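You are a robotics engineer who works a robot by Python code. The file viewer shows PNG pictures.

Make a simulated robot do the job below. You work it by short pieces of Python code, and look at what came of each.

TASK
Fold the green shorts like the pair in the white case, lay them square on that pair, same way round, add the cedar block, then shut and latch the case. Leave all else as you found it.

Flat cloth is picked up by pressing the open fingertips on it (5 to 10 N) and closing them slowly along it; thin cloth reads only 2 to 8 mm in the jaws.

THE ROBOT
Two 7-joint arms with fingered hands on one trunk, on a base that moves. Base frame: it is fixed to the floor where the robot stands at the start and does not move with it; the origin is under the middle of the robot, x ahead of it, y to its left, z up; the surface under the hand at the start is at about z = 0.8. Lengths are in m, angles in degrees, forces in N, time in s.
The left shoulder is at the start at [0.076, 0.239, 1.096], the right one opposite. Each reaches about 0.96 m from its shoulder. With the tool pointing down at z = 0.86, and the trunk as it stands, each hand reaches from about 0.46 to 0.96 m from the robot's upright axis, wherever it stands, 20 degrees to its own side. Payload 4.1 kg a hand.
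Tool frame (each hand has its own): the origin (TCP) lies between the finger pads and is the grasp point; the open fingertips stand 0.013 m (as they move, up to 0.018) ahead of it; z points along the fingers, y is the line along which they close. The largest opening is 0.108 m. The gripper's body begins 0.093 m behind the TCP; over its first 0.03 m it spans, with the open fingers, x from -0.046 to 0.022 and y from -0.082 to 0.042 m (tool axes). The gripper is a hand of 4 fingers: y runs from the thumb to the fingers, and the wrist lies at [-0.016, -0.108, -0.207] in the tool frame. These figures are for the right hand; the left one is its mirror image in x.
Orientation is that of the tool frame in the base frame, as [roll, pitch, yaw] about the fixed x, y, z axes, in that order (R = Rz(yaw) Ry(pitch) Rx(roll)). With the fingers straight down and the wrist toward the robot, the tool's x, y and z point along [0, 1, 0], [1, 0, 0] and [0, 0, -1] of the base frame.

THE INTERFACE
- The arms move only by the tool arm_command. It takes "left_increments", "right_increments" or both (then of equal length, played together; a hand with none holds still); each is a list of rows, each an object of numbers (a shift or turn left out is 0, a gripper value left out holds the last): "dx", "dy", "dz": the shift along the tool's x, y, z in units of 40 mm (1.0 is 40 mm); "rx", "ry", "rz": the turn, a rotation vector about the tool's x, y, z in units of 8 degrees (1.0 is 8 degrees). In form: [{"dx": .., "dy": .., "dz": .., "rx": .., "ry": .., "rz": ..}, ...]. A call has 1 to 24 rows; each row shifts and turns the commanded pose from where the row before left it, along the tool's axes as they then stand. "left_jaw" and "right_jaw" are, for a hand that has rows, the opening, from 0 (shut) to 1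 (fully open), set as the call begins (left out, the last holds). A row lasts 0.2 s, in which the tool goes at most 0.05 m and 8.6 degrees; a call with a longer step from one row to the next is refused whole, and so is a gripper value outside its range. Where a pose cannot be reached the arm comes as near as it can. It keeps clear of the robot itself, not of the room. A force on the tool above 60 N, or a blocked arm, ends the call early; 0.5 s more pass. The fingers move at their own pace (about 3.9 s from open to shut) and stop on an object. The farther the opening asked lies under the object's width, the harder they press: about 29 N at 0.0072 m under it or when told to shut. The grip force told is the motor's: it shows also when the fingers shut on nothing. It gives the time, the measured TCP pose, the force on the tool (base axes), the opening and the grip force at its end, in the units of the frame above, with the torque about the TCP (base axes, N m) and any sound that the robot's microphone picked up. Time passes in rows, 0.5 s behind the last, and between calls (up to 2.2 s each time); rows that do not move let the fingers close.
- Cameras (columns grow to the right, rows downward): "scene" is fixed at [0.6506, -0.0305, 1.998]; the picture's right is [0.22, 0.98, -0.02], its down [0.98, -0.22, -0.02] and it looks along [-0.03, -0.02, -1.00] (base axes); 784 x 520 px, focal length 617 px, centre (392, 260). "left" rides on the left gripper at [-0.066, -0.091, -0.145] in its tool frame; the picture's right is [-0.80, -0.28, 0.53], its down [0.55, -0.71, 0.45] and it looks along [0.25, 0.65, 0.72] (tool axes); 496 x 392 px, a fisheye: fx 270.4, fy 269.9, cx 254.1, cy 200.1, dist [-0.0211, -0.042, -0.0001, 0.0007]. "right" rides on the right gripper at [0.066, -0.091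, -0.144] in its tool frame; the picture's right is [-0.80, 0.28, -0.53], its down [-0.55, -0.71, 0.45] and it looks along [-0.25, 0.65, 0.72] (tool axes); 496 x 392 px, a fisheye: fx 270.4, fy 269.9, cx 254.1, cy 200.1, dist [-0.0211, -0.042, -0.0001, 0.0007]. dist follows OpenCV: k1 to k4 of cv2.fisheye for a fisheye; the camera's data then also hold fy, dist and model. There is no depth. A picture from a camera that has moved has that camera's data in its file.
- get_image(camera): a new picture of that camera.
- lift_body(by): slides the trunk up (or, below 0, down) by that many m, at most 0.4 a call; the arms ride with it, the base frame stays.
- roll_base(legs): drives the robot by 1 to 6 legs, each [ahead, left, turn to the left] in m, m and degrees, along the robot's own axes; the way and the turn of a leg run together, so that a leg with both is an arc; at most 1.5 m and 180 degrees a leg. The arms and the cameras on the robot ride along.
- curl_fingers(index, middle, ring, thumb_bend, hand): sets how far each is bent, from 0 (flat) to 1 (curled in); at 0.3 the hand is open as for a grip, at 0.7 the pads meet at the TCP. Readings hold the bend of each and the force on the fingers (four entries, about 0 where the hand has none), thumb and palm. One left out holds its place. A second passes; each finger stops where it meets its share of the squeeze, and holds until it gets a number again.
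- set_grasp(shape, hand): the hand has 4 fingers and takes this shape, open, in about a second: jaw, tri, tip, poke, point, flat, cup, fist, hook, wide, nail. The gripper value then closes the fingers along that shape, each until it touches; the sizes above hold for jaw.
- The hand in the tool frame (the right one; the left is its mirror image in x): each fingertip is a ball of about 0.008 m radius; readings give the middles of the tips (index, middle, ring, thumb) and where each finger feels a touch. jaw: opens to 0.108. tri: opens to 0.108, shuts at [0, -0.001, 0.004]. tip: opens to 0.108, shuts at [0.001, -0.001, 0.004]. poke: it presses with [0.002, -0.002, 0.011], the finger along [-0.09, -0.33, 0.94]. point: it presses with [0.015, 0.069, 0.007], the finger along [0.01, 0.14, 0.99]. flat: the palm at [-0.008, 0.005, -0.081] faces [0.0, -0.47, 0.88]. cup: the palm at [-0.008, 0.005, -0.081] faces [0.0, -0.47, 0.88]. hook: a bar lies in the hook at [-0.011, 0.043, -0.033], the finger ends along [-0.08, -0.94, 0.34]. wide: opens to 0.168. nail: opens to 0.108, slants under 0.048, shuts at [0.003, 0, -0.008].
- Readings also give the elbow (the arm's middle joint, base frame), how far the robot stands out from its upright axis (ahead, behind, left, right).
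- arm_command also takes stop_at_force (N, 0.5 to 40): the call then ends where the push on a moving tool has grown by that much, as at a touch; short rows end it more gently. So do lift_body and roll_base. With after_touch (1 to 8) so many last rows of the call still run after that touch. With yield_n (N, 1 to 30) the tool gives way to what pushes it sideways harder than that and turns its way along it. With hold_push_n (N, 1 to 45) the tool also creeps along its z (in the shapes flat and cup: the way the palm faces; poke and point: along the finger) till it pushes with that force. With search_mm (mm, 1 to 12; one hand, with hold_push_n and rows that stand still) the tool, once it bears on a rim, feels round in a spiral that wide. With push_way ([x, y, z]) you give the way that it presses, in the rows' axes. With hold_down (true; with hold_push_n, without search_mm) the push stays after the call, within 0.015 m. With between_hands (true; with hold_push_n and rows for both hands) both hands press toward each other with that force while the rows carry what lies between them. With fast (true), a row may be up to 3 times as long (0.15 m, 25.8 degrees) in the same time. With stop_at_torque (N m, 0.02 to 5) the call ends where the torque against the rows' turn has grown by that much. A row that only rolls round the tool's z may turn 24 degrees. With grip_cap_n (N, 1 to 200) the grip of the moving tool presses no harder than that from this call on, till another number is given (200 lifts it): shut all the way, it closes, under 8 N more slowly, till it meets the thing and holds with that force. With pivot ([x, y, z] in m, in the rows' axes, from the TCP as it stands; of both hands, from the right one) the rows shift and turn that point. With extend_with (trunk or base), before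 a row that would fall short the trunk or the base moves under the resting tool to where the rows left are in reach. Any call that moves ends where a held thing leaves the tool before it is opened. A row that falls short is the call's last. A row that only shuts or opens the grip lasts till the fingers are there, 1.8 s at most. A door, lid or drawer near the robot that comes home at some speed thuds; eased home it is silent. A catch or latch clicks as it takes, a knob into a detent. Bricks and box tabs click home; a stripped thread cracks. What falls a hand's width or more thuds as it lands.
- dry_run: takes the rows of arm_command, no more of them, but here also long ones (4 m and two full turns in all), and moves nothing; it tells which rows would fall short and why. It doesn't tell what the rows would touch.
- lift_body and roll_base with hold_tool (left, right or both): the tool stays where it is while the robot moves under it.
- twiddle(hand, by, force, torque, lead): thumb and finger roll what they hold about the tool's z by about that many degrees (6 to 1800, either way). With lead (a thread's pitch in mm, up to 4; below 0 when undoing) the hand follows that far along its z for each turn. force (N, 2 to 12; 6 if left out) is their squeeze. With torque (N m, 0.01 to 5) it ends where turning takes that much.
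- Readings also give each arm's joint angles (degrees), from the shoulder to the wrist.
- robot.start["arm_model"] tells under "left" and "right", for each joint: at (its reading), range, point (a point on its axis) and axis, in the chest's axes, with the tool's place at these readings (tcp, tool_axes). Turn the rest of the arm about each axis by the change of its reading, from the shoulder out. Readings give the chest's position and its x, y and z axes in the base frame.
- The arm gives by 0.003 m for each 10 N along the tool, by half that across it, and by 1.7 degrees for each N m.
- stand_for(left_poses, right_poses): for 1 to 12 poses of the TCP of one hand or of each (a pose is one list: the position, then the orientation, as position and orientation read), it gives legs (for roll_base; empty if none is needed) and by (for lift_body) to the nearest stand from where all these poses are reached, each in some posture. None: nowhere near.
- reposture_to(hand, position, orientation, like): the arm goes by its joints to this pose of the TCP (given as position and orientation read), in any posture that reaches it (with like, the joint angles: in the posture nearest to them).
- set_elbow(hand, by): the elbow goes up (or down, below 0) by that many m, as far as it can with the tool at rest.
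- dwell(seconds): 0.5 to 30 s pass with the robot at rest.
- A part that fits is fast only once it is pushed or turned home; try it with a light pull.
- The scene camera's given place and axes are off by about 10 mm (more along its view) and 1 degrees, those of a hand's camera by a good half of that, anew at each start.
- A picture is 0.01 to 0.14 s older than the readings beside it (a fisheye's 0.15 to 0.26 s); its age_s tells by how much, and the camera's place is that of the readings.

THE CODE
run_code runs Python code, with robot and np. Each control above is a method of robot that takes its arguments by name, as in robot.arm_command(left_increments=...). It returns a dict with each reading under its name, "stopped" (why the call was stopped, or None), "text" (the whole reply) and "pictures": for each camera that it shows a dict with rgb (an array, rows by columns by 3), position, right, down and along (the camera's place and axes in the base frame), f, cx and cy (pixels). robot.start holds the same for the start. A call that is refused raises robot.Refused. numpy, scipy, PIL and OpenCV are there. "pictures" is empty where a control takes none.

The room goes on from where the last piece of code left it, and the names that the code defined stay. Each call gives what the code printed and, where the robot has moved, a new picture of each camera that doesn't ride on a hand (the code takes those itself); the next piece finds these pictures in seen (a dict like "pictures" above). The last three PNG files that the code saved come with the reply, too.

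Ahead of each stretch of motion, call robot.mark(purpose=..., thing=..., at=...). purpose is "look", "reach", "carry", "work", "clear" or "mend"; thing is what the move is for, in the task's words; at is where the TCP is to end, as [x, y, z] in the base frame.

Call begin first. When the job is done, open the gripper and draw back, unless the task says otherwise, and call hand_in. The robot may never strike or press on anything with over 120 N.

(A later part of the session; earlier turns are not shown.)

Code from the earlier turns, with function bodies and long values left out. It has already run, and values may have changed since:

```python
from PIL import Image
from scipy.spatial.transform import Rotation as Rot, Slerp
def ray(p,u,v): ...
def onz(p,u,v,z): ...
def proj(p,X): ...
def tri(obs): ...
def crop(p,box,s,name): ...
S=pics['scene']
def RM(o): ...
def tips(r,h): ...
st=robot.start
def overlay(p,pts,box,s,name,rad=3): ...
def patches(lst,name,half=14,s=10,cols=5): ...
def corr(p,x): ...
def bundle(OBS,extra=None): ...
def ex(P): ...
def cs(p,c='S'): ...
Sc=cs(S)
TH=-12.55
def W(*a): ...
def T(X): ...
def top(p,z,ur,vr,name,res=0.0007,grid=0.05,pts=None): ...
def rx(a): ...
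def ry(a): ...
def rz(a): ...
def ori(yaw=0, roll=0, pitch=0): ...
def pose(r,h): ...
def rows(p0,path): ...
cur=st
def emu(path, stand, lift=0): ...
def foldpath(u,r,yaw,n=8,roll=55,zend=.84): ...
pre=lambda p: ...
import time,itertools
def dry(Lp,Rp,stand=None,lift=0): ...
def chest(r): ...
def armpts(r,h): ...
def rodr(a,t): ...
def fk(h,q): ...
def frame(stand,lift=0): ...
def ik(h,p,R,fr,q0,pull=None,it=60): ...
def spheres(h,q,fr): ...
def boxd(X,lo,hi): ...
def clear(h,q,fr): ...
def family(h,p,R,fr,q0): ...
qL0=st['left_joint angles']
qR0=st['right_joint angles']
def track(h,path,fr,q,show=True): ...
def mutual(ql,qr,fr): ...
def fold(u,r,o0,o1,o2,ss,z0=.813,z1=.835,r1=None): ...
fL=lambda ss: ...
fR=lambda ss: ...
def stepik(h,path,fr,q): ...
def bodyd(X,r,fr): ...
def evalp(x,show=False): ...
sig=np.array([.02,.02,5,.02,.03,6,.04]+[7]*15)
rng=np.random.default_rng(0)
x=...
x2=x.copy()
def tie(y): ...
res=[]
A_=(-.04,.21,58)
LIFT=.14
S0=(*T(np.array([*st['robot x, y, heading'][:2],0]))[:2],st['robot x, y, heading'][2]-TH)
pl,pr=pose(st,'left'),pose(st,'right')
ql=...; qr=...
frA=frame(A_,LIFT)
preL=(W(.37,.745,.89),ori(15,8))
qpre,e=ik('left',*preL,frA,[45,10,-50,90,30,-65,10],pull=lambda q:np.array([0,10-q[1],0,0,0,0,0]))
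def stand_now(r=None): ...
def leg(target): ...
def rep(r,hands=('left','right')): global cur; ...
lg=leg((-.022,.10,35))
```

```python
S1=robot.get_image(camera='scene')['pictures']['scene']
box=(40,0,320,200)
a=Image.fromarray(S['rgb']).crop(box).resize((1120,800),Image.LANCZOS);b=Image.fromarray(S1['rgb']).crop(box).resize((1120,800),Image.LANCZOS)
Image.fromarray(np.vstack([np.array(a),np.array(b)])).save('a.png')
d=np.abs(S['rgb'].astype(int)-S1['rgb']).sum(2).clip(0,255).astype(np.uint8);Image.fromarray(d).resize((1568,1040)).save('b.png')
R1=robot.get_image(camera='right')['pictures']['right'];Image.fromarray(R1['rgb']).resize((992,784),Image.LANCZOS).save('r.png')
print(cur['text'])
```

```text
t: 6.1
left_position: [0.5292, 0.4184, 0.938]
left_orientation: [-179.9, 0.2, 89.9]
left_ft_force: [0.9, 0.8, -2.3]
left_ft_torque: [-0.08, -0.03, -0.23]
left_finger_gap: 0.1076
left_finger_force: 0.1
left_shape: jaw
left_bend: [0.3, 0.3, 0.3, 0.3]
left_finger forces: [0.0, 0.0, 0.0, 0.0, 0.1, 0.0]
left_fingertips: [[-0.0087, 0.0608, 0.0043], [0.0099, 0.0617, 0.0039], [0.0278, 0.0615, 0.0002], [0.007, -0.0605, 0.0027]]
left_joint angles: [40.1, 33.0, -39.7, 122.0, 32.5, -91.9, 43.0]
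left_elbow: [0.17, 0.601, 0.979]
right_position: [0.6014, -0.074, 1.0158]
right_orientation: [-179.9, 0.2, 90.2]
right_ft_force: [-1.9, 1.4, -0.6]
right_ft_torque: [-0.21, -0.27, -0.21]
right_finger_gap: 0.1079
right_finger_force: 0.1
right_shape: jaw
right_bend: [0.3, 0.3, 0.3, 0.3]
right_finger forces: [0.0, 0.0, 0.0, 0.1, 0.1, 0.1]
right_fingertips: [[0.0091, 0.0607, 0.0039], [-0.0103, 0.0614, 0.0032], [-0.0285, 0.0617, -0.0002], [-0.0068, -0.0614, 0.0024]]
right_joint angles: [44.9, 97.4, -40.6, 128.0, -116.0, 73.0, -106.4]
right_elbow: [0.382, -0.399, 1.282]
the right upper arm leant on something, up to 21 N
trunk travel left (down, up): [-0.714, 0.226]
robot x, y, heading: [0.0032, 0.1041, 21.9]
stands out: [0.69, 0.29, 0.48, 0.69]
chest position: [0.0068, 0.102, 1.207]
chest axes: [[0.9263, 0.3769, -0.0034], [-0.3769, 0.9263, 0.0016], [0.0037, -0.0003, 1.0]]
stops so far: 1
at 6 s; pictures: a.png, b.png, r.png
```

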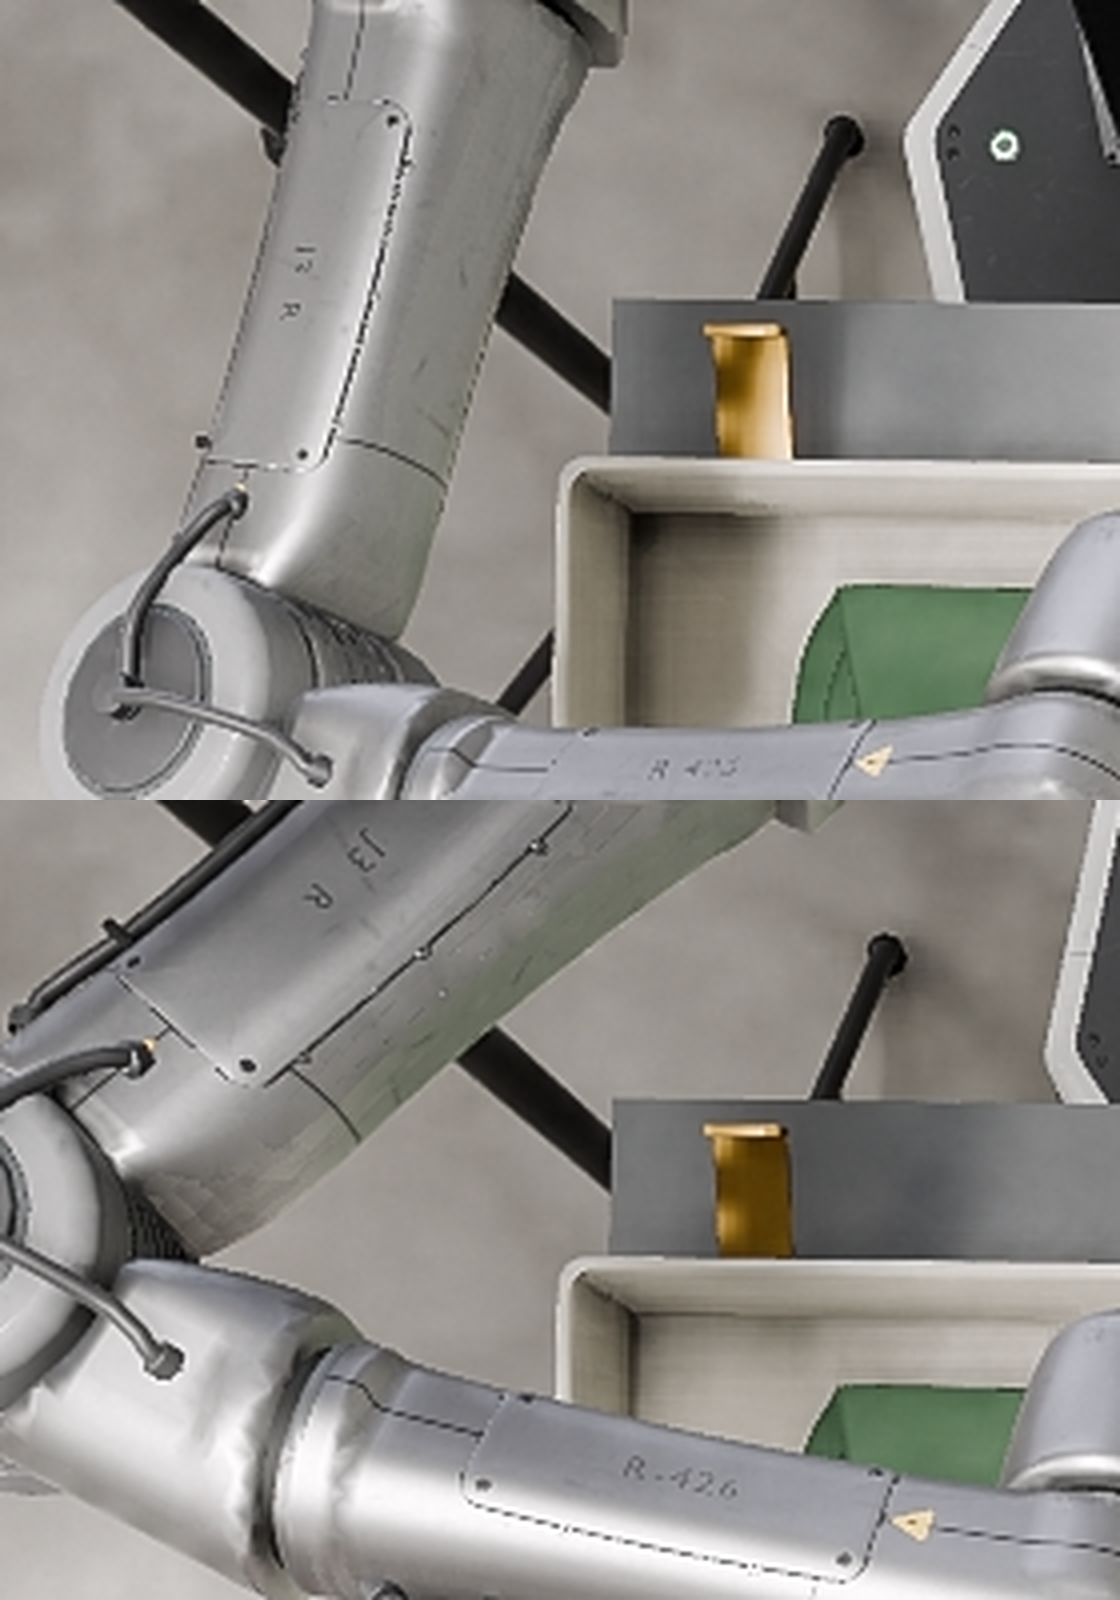

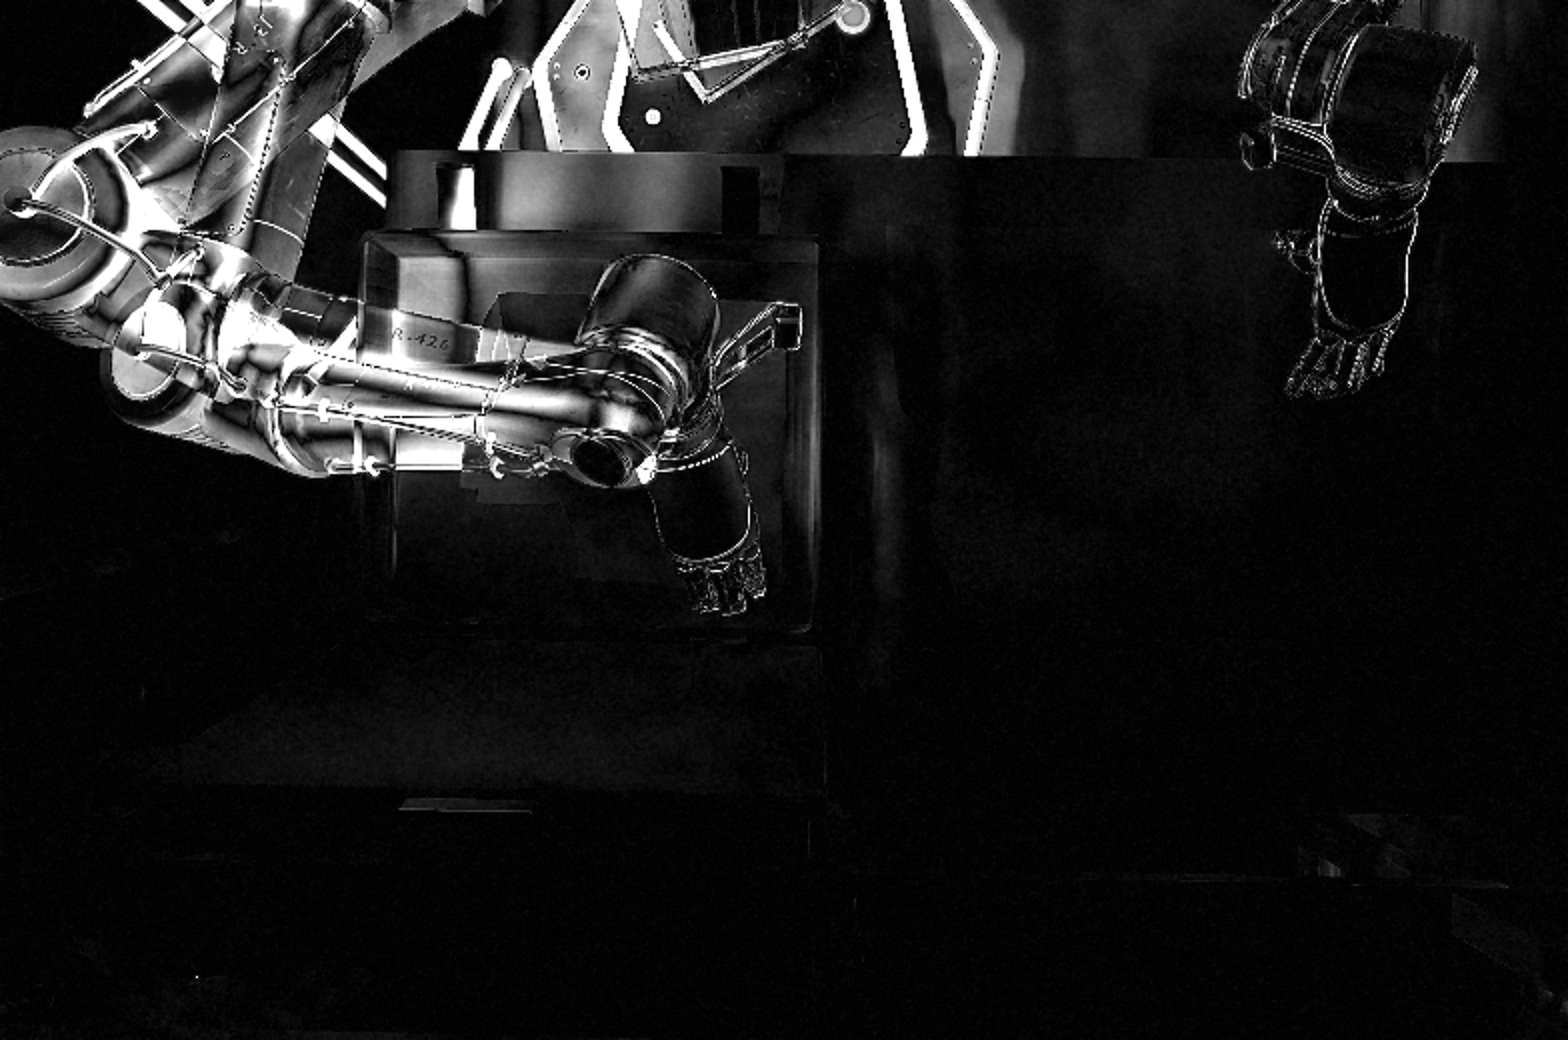

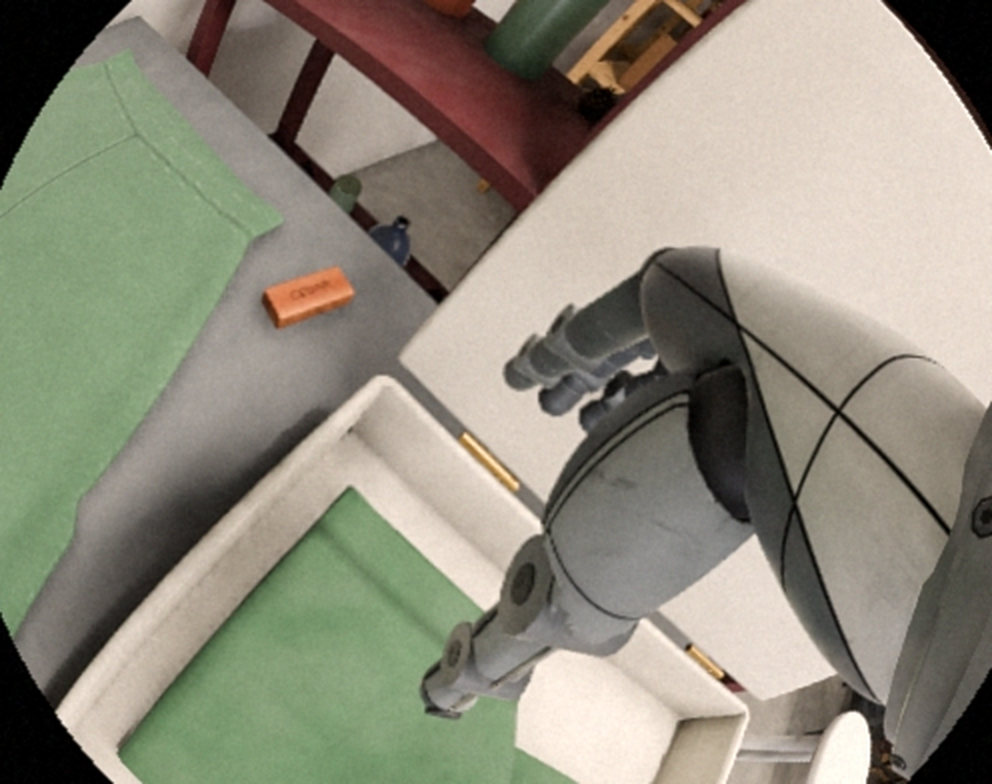

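```python
def ok(r):
    rep(r)
    if r['stopped'] or 'leant' in r['text']: raise SystemExit('stopped - look first')
    return r
A_=(-.045,.215,57)
robot.mark(purpose='reach',thing='green shorts (left hem corner and waist corner)',at=W(.363,.795,.813).tolist())
lg=leg(A_);print(lg)
rep(robot.roll_base(legs=[lg],hold_tool='left'))
```

```text
[0.06329077727853676, 0.09755946253153686, 22.549999999999997]
t 10.2 stopped: None stand [-0.044  0.211 56.85 ] chest z 1.2067
left [0.4299 0.5204 0.9381] q [56.1, 0.8, -59.1, 102.9, 27.6, -89.5, 45.1] elbow [0.04 0.63 1.  ] F [-0.7  0.8 -2.5] gap 0.1076 grip 0.1 [0.1, 0.0, 0.0, 0.0, 0.0, 0.0] {'wall': 0.139, 'table': 0.172, 'case': 0.334, 'lid': 0.446}
right [0.5492 0.409  1.0159] q [45.0, 97.2, -40.6, 128.0, -116.0, 73.3, -106.4] elbow [0.55 0.02 1.28] F [-1.8 -0.1 -0.3] gap 0.1079 grip 0.0 [0.1, 0.0, 0.1, 0.0, 0.1, 0.1] {'wall': 0.417, 'table': 0.249, 'case': 0.288, 'lid': 0.099}
  > the right upper arm leant on something, up to 16 N
  > stops so far: 1
at 10 s; pictures: scene
```

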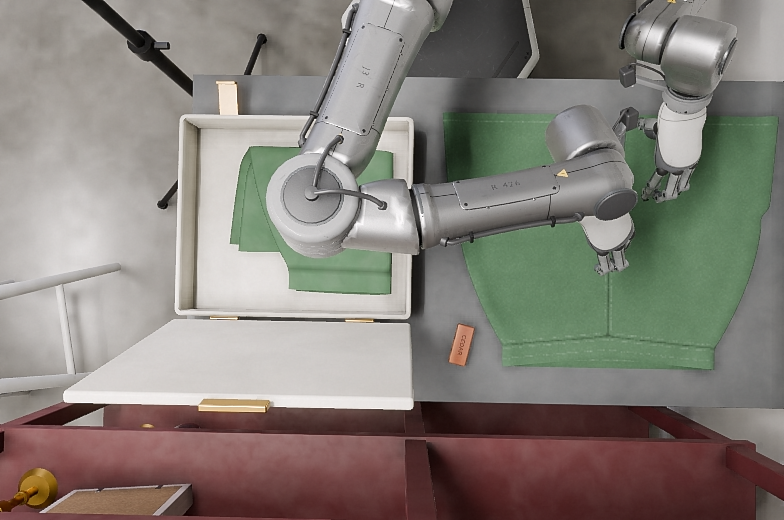

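```python
S2=robot.get_image(camera='scene')['pictures']['scene']
box=(50,0,290,230)
ims=[np.array(Image.fromarray(p['rgb']).crop(box).resize((960,920),Image.LANCZOS)) for p in (S,S2)]
Image.fromarray(np.hstack(ims)).save('a.png')
print('nadir px',proj(Sc,np.array([*Sc['position'][:2],0])))
crop(S2,(200,120,420,320),6,'b.png')
print(cur['text'])
```

```text
nadir px [[405.0446 277.3646]]
t: 10.2
left_position: [0.5327, 0.4146, 0.9381]
left_orientation: [-179.7, 0.1, 89.5]
left_ft_force: [-0.5, 0.9, -2.5]
left_ft_torque: [-0.2, -0.36, -0.19]
left_finger_gap: 0.1076
left_finger_force: 0.1
left_shape: jaw
left_bend: [0.3, 0.3, 0.3, 0.3]
left_finger forces: [0.1, 0.0, 0.0, 0.0, 0.0, 0.0]
left_fingertips: [[-0.0087, 0.0608, 0.0043], [0.0099, 0.0617, 0.0039], [0.0278, 0.0615, 0.0002], [0.007, -0.0605, 0.0027]]
left_joint angles: [56.1, 0.8, -59.1, 102.9, 27.6, -89.5, 45.1]
left_elbow: [0.173, 0.611, 0.998]
right_position: [0.625, 0.2799, 1.0159]
right_orientation: [-179.9, 0.2, 112.3]
right_ft_force: [-1.8, 0.3, -0.3]
right_ft_torque: [-0.08, -0.27, 0.08]
right_finger_gap: 0.1079
right_finger_force: 0.0
right_shape: jaw
right_bend: [0.3, 0.3, 0.3, 0.3]
right_finger forces: [0.1, 0.0, 0.1, 0.0, 0.1, 0.1]
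right_fingertips: [[0.0091, 0.0607, 0.0039], [-0.0103, 0.0614, 0.0032], [-0.0285, 0.0617, -0.0002], [-0.0068, -0.0614, 0.0024]]
right_joint angles: [45.0, 97.2, -40.6, 128.0, -116.0, 73.3, -106.4]
right_elbow: [0.544, -0.103, 1.281]
the right upper arm leant on something, up to 16 N
trunk travel left (down, up): [-0.714, 0.226]
robot x, y, heading: [0.0031, 0.2156, 44.3]
stands out: [0.6, 0.29, 0.31, 0.69]
chest position: [0.0083, 0.2185, 1.2067]
chest axes: [[0.7166, 0.6975, -0.0034], [-0.6975, 0.7166, 0.0022], [0.004, 0.0008, 1.0]]
stops so far: 1
at 10 s; pictures: a.png, b.png
```

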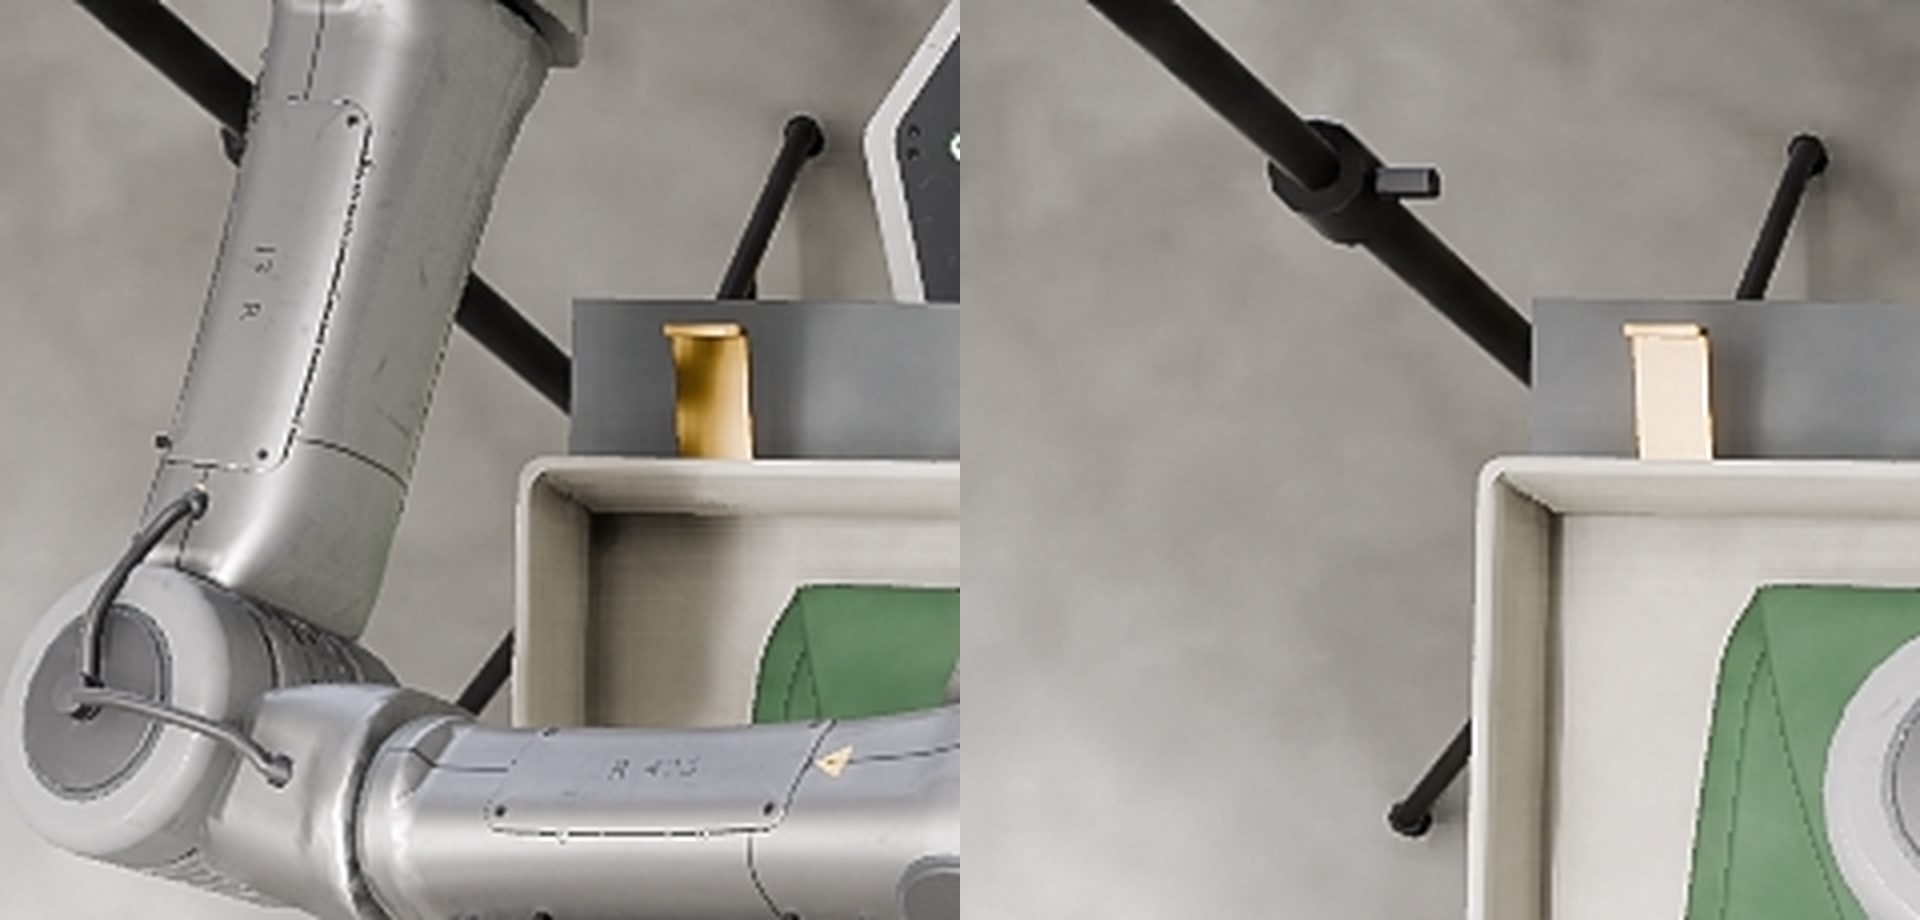

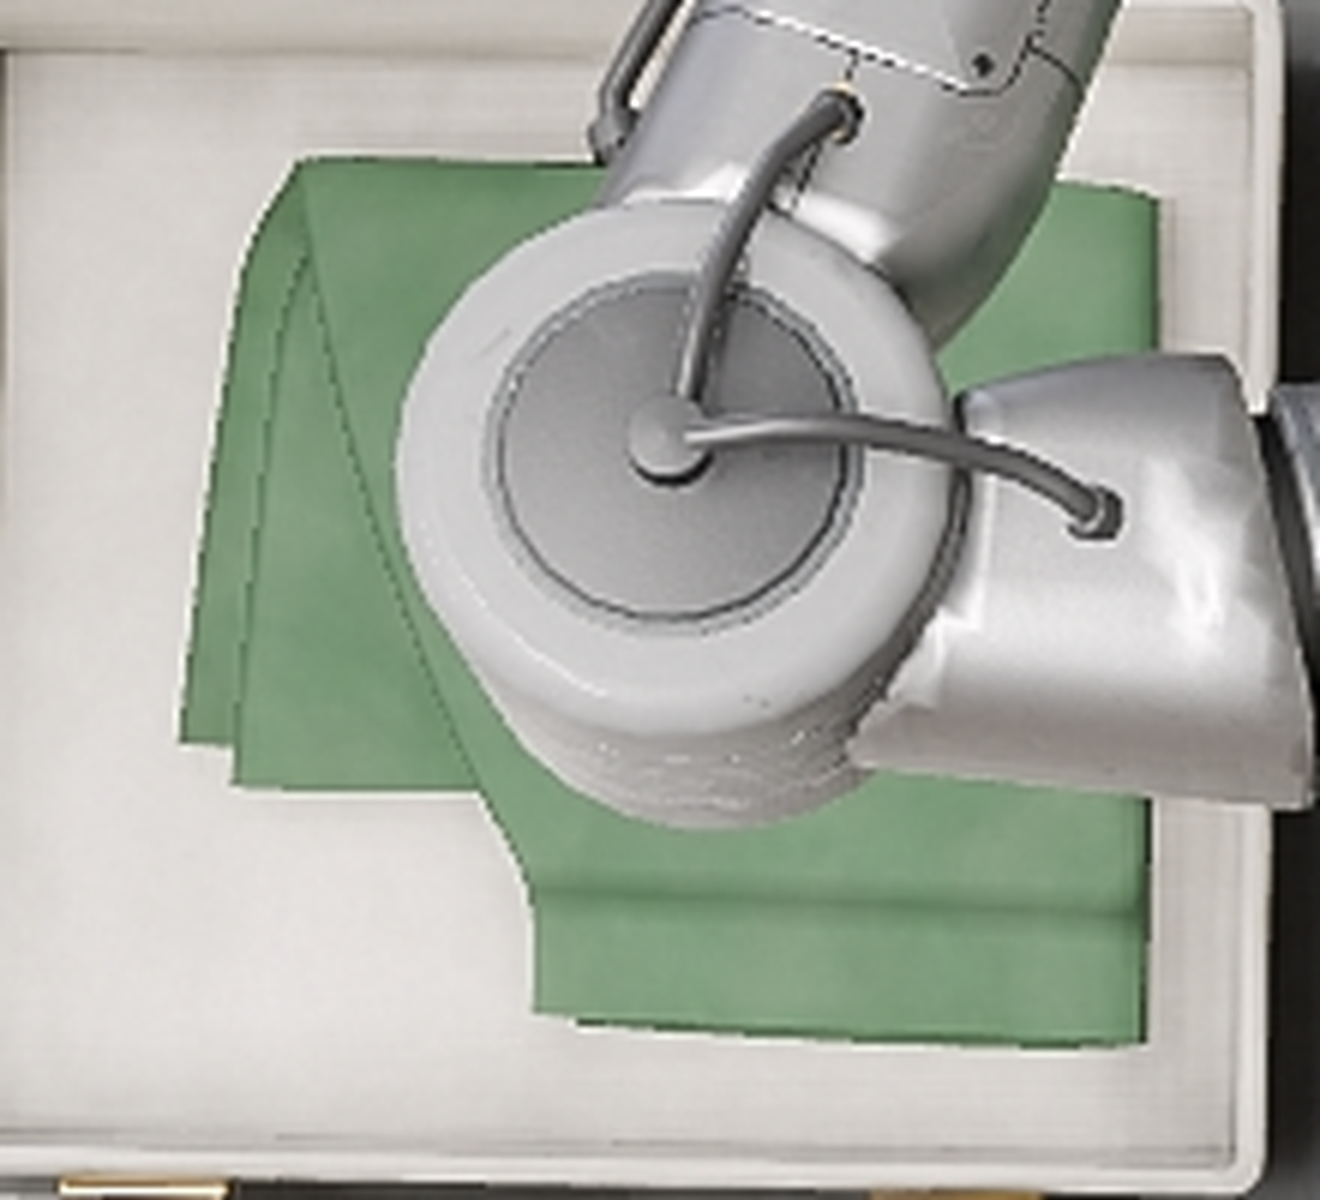

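```python
from scipy.interpolate import CubicSpline, PchipInterpolator
from scipy.spatial.transform import RotationSpline
def smooth(way,n,ease=True):
    # way: list of (p,R), first is the start; n rows
    Pp=np.array([w[0] for w in way]);Rr=Rot.from_matrix([w[1] for w in way])
    d=np.maximum(np.linalg.norm(np.diff(Pp,axis=0),axis=1),(Rr[:-1].inv()*Rr[1:]).magnitude()*.25)+1e-5
    t=np.r_[0,np.cumsum(d)]/d.sum();s=np.arange(1,n+1)/n
    if ease: s=.45*s+.55*(1-np.cos(np.pi*s))/2
    s=np.clip(s,0,1);f=PchipInterpolator(t,Pp);g=Slerp(t,Rr)
    return [(f(k),g(k).as_matrix()) for k in s]
def sim(h,path,q=None,fr=None):
    fr=fr or chest(cur);q=np.array(cur[h+'_joint angles'] if q is None else q);worst={};em=0;qs=[]
    for p,R in path:
        q,e=ik(h,p,R,fr,q,it=15);em=max(em,e);qs.append(q)
        for k,v in clear(h,q,fr).items(): worst[k]=min(worst.get(k,9),v)
    print('sim',h,'end q',q.round(),'elbow',spheres(h,q,fr)[0][4].round(2),'err',round(em,4),worst);return qs
def go(Lp=None,Rp=None,check=True,**kw):
    a={}
    if Lp: a['left_increments']=rows(pose(cur,'left'),Lp)
    if Rp: a['right_increments']=rows(pose(cur,'right'),Rp)
    if check:
        r=robot.dry_run(**a)
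        bad={k:v for k,v in r.items() if 'would fall short' in k}
        if bad: print('DRY',bad);return None
    r=robot.arm_command(**a,**kw);rep(r);return r
def shot(c):
    p=robot.get_image(camera=c)['pictures'][c];return cs(p,{'scene':'S','left':'L','right':'R'}[c])
def save(p,name,s=2): Image.fromarray(p['rgb']).resize((p['rgb'].shape[1]*s,p['rgb'].shape[0]*s),Image.LANCZOS).save(name)
oL=ori(14,8);oR=ori(8,0)
Lp=smooth([pose(cur,'left'),(W(.38,.70,.905),ori(14,7)),(W(.364,.775,.855),oL)],14)
Rp=smooth([pose(cur,'right'),(W(.70,.61,.94),ori(12,0)),(W(.755,.684,.855),oR)],14)
a=sim('left',Lp);b=sim('right',Rp);print(min(mutual(x_,y_,chest(cur)) for x_,y_ in zip(a,b)))
print(dry(Lp+[(W(.363,.795,.81),oL)],Rp+[(W(.757,.686,.81),oR)]))
```

```text
sim left end q [ 51.  21. -55.  92.  31. -67.  24.] elbow [-0.08  0.71  1.  ] err 0.0002 {'wall': 0.037, 'table': 0.088, 'case': 0.345, 'lid': 0.456}
sim right end q [  65.   40.  -49.   38. -143.   67. -117.] elbow [0.53 0.35 1.13] err 0.0 {'wall': 0.096, 'table': 0.087, 'case': 0.215, 'lid': 0.069}
0.08
{'every': ''}
at 10 s; pictures: scene
```

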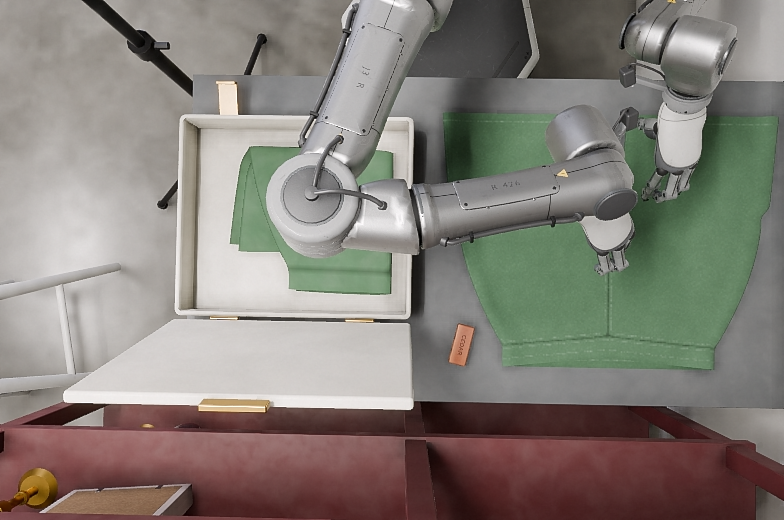

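```python
robot.mark(purpose='reach',thing='green shorts (left hem corner and waist corner)',at=W(.363,.795,.813).tolist())
Lp=smooth([pose(cur,'left'),(W(.372,.715,.885),ori(14,7))],11)
Rp=smooth([pose(cur,'right'),(W(.69,.59,.96),ori(13,0)),(W(.75,.675,.885),oR)],11)
r=go(Lp,Rp,left_jaw=.48,right_jaw=.48)
print(cur['left_fingertips'],cur['right_fingertips'],cur['stands out'])
L2=shot('left');R2=shot('right');S3=shot('scene')
save(L2,'l.png');save(R2,'r.png');crop(S3,(200,120,420,320),6,'b.png')
```

```text
t 13.5 stopped: None stand [-0.044  0.211 56.85 ] chest z 1.2066
left [0.3708 0.7144 0.8861] q [52.3, 19.6, -57.1, 100.6, 29.7, -75.1, 32.5] elbow [-0.07  0.71  1.  ] F [ 0.6  1.  -1.5] gap 0.0517 grip 0.0 [0.0, 0.0, 0.1, 0.0, 0.1, 0.1] {'wall': 0.065, 'table': 0.121, 'case': 0.471, 'lid': 0.608}
right [0.7492 0.6747 0.8862] q [65.0, 45.7, -51.3, 48.0, -139.9, 72.4, -114.2] elbow [0.54 0.33 1.14] F [-1.2  0.5 -2.3] gap 0.0516 grip 0.0 [0.1, 0.0, 0.0, 0.0, 0.0, 0.1] {'wall': 0.109, 'table': 0.121, 'case': 0.247, 'lid': 0.188}
  > left joints allow a turn about the tool's z of: [130.0, -90.0]
  > right joints allow a turn about the tool's z of: [30.0, -40.0]
  > stops so far: 1
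[[-0.0074, 0.0333, 0.0044], [0.0094, 0.0342, 0.0035], [0.0272, 0.0337, 0.0001], [0.003, -0.034, 0.0031]] [[0.0083, 0.0331, 0.0041], [-0.0099, 0.0342, 0.0035], [-0.0271, 0.0333, -0.0002], [-0.0029, -0.0349, 0.0033]] [0.87, 0.29, 0.36, 0.5]
at 13 s; pictures: scene, l.png, r.png, b.png
```

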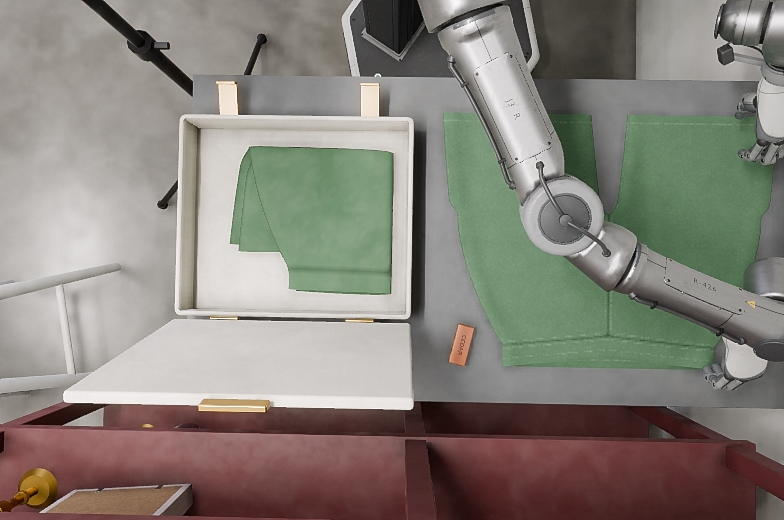

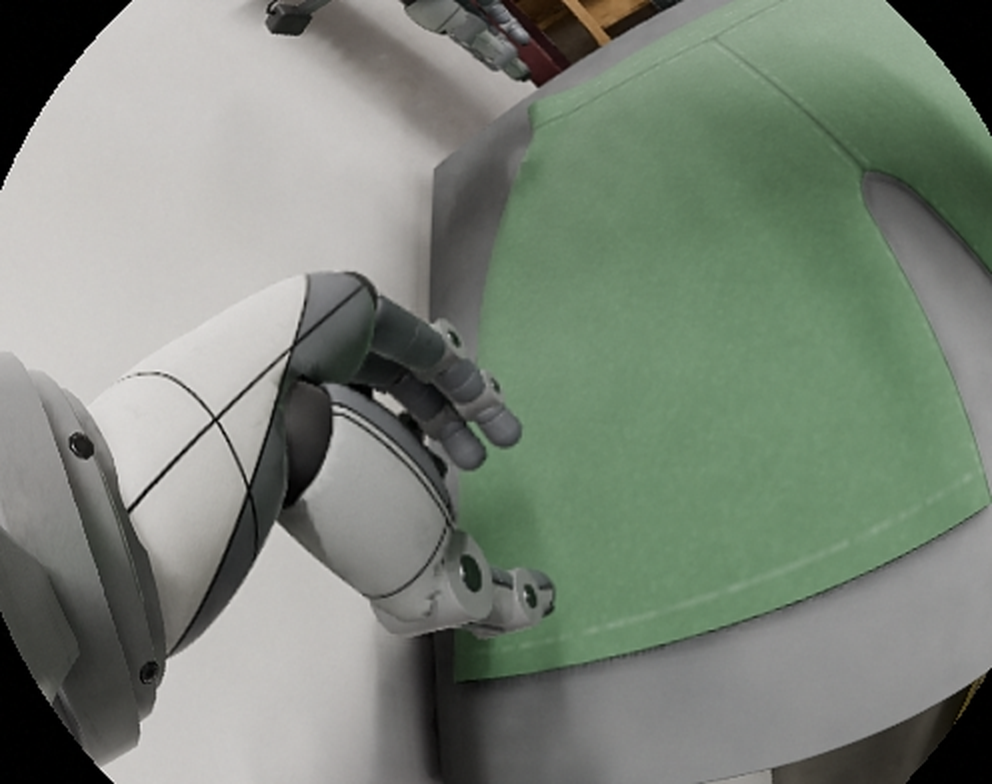

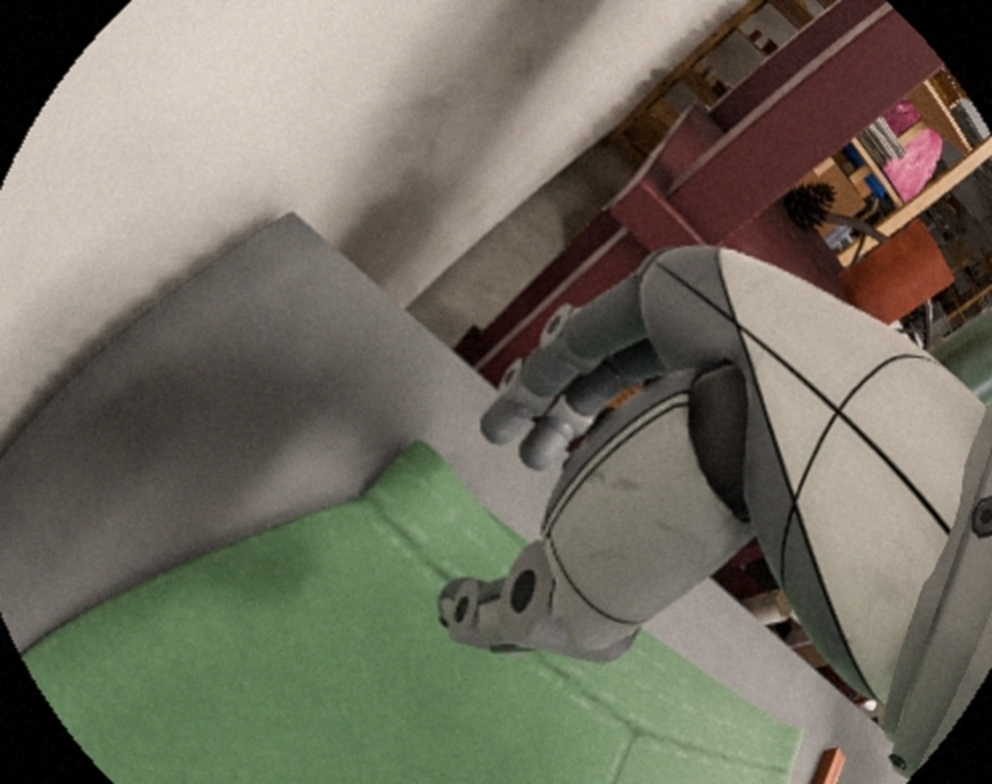

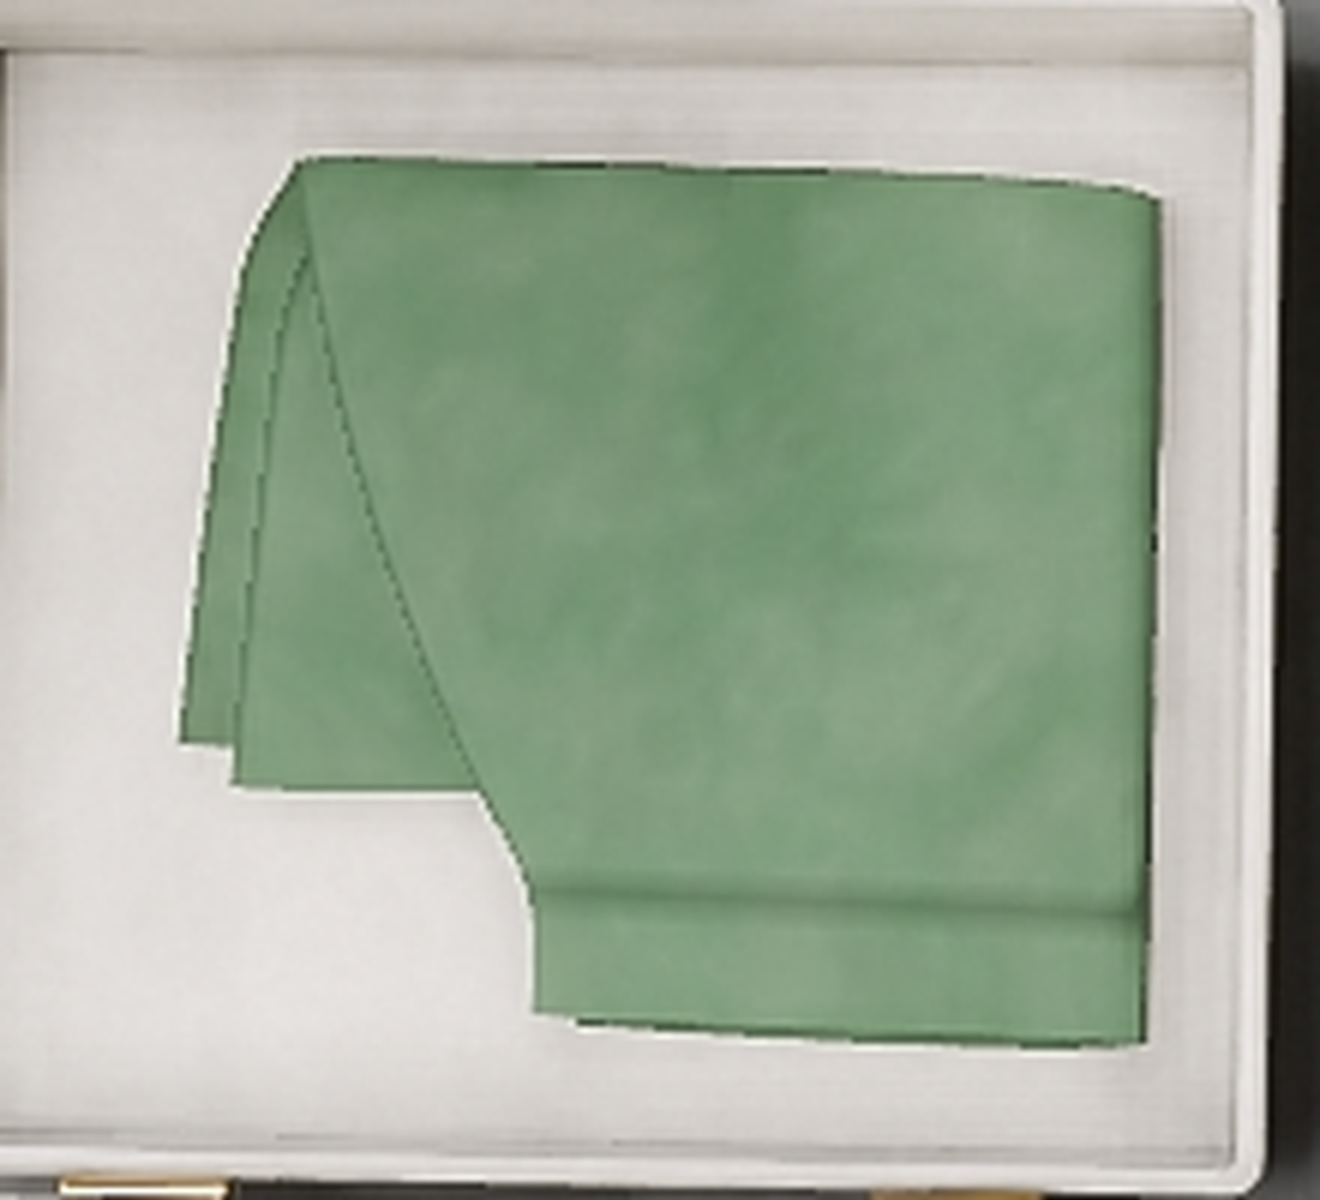

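```python
a=top(L2,.804,(.26,.56),(.6,.9),None,res=.0004,grid=.02);b=top(R2,.806,(.62,.92),(.6,.9),None,res=.0004,grid=.02)
n=min(a.shape[0],b.shape[0]);Image.fromarray(np.hstack([a[:n],b[:n]])).save('a.png')
top(S3,.818,(.33,.73),(-.3,.15),'b.png',res=.0004,grid=.02)
print(T(onz(L2,227.5,341,.804)),T(onz(R2,208,220,.812)),T(onz(R2,146,105.5,.8)),T(onz(L2,217.5,84,.8)))
print(tri([(L2,217.5,84),(R2,146,105.5)]),T(tri([(L2,217.5,84),(R2,146,105.5)])[0]))
Lp=smooth([pose(cur,'left'),(W(.363,.785,.84),oL),(W(.363,.795,.813),oL)],8);sim('left',Lp);
```

```text
[0.3211 0.8254 0.804 ] [0.7984 0.7008 0.812 ] [0.8695 0.8462 0.8   ] [0.8571 0.8402 0.8   ]
(array([1.0405, 0.6386, 0.7922]), [0.000997677374987204, 0.0009976773749870481]) [0.8769 0.8494 0.7922]
sim left end q [ 50.  21. -58.  86.  31. -60.  23.] elbow [-0.08  0.71  0.99] err 0.0001 {'wall': 0.017, 'table': 0.046, 'case': 0.483, 'lid': 0.618}
at 13 s; pictures: a.png, b.png
```

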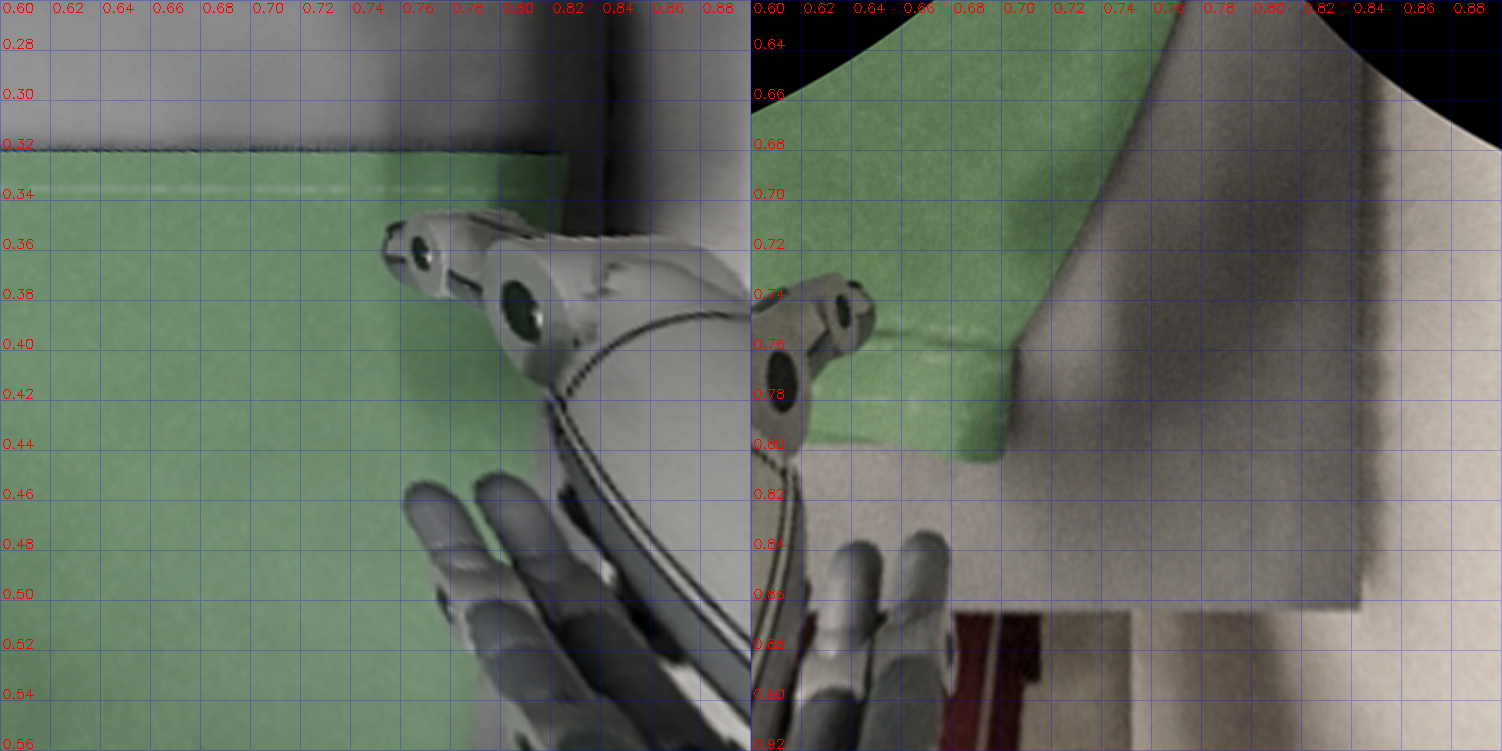

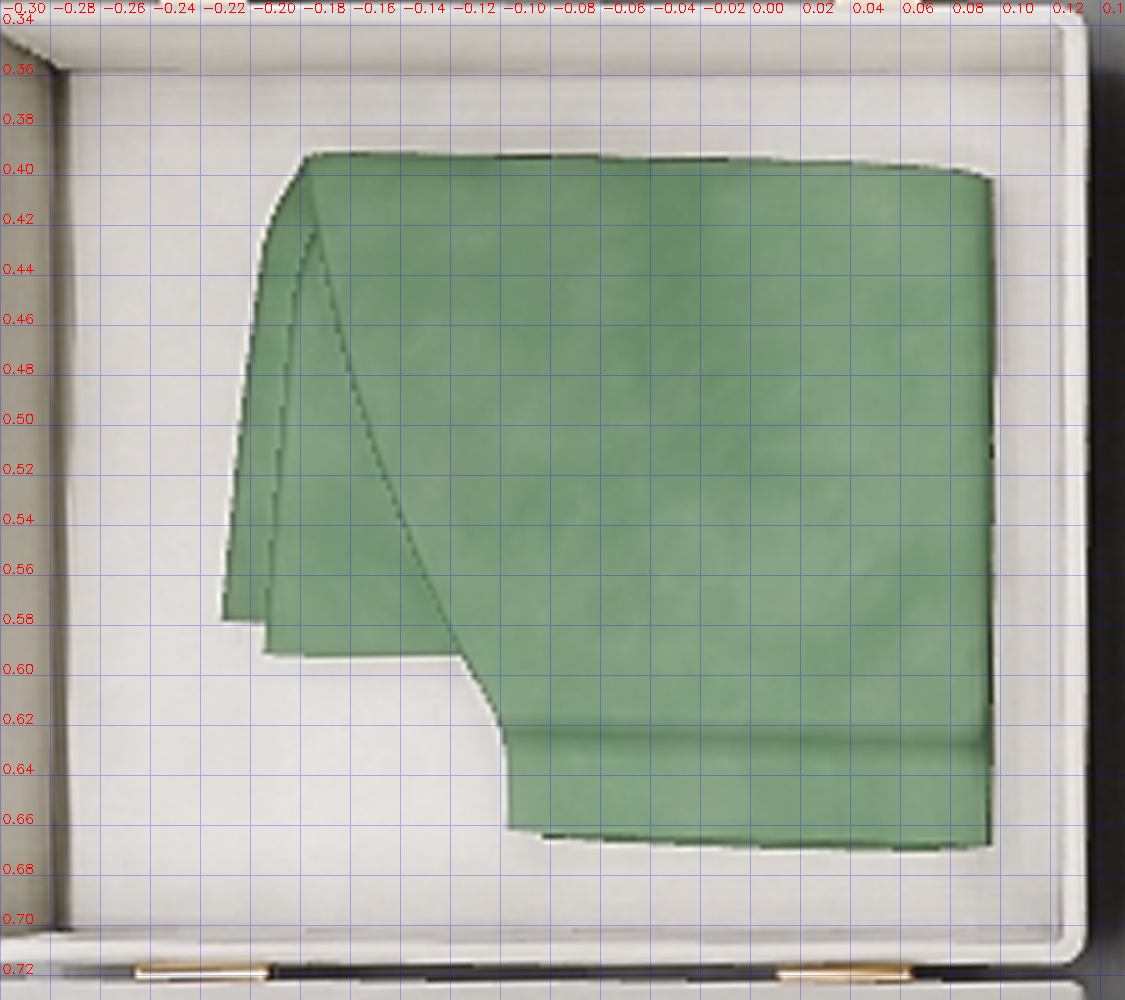

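```python
oL=ori(11,7);oR=ori(6,0)
cL=W(.364,.791,.823);cR=W(.757,.686,.826)
Lp=smooth([pose(cur,'left'),(W(.365,.775,.853),oL),(cL,oL)],7)
Rp=smooth([pose(cur,'right'),(W(.756,.685,.85),oR),(cR,oR)],7)
r=go(Lp,Rp)
if r and not r['stopped'] and 'leant' not in r['text']:
    Z=lambda n:[dict(dx=0.,dy=0.,dz=0.) for _ in range(n)]
    robot.mark(purpose='work',thing='green shorts (pinch up the left edge)',at=W(.364,.791,.813).tolist())
    rep(robot.arm_command(left_increments=Z(6),right_increments=Z(6),hold_push_n=7))
    print(T(tips(cur,'left')),T(tips(cur,'right')))
L3=shot('left');R3=shot('right');save(L3,'l.png');save(R3,'r.png')
```

```text
t 15.5 stopped: None stand [-0.044  0.211 56.85 ] chest z 1.2066
left [0.3642 0.7908 0.8234] q [50.8, 21.9, -56.7, 87.5, 34.8, -60.8, 20.5] elbow [-0.09  0.71  1.  ] F [ 1.3  1.3 -2.4] gap 0.0517 grip 0.0 [0.1, 0.0, 0.0, 0.0, 0.1, 0.1] {'wall': 0.023, 'table': 0.06, 'case': 0.539, 'lid': 0.677}
right [0.7569 0.6862 0.8259] q [64.7, 38.5, -52.1, 34.4, -142.2, 64.3, -114.8] elbow [0.52 0.36 1.12] F [ 0.3 -0.2 -0.4] gap 0.0516 grip 0.1 [0.0, 0.0, 0.0, 0.1, 0.0, 0.0] {'wall': 0.094, 'table': 0.061, 'case': 0.249, 'lid': 0.231}
  > left joints allow a turn about the tool's z of: [80.0, -120.0]
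  > right joints allow a turn about the tool's z of: [10.0, -40.0]
  > stops so far: 1
t 17.2 stopped: None stand [-0.044  0.211 56.85 ] chest z 1.2067
left [0.3642 0.7923 0.8145] q [50.5, 21.3, -57.0, 85.8, 34.6, -59.5, 19.8] elbow [-0.08  0.71  0.99] F [-0.8  1.8  6.3] gap 0.0516 grip 0.1 [0.1, 0.0, 0.0, 0.1, 0.0, 0.1] {'wall': 0.022, 'table': 0.051, 'case': 0.538, 'lid': 0.678}
right [0.7567 0.6861 0.8146] q [64.5, 37.0, -52.3, 31.5, -142.7, 62.2, -115.0] elbow [0.51 0.37 1.12] F [ 1.1 -1.9  7.9] gap 0.052 grip 0.1 [0.0, 0.0, 0.1, 0.0, 0.0, 0.0] {'wall': 0.095, 'table': 0.049, 'case': 0.247, 'lid': 0.24}
  > left joints allow a turn about the tool's z of: [80.0, -120.0]
  > right joints allow a turn about the tool's z of: [10.0, -40.0]
  > stops so far: 1
[[0.3987 0.7901 0.8086]
 [0.396  0.8084 0.813 ]
 [0.392  0.8252 0.8185]
 [0.3303 0.7891 0.8109]] [[0.7887 0.698  0.8108]
 [0.7918 0.68   0.8114]
 [0.7927 0.6628 0.8151]
 [0.7223 0.6794 0.811 ]]
at 17 s; pictures: scene, l.png, r.png
```

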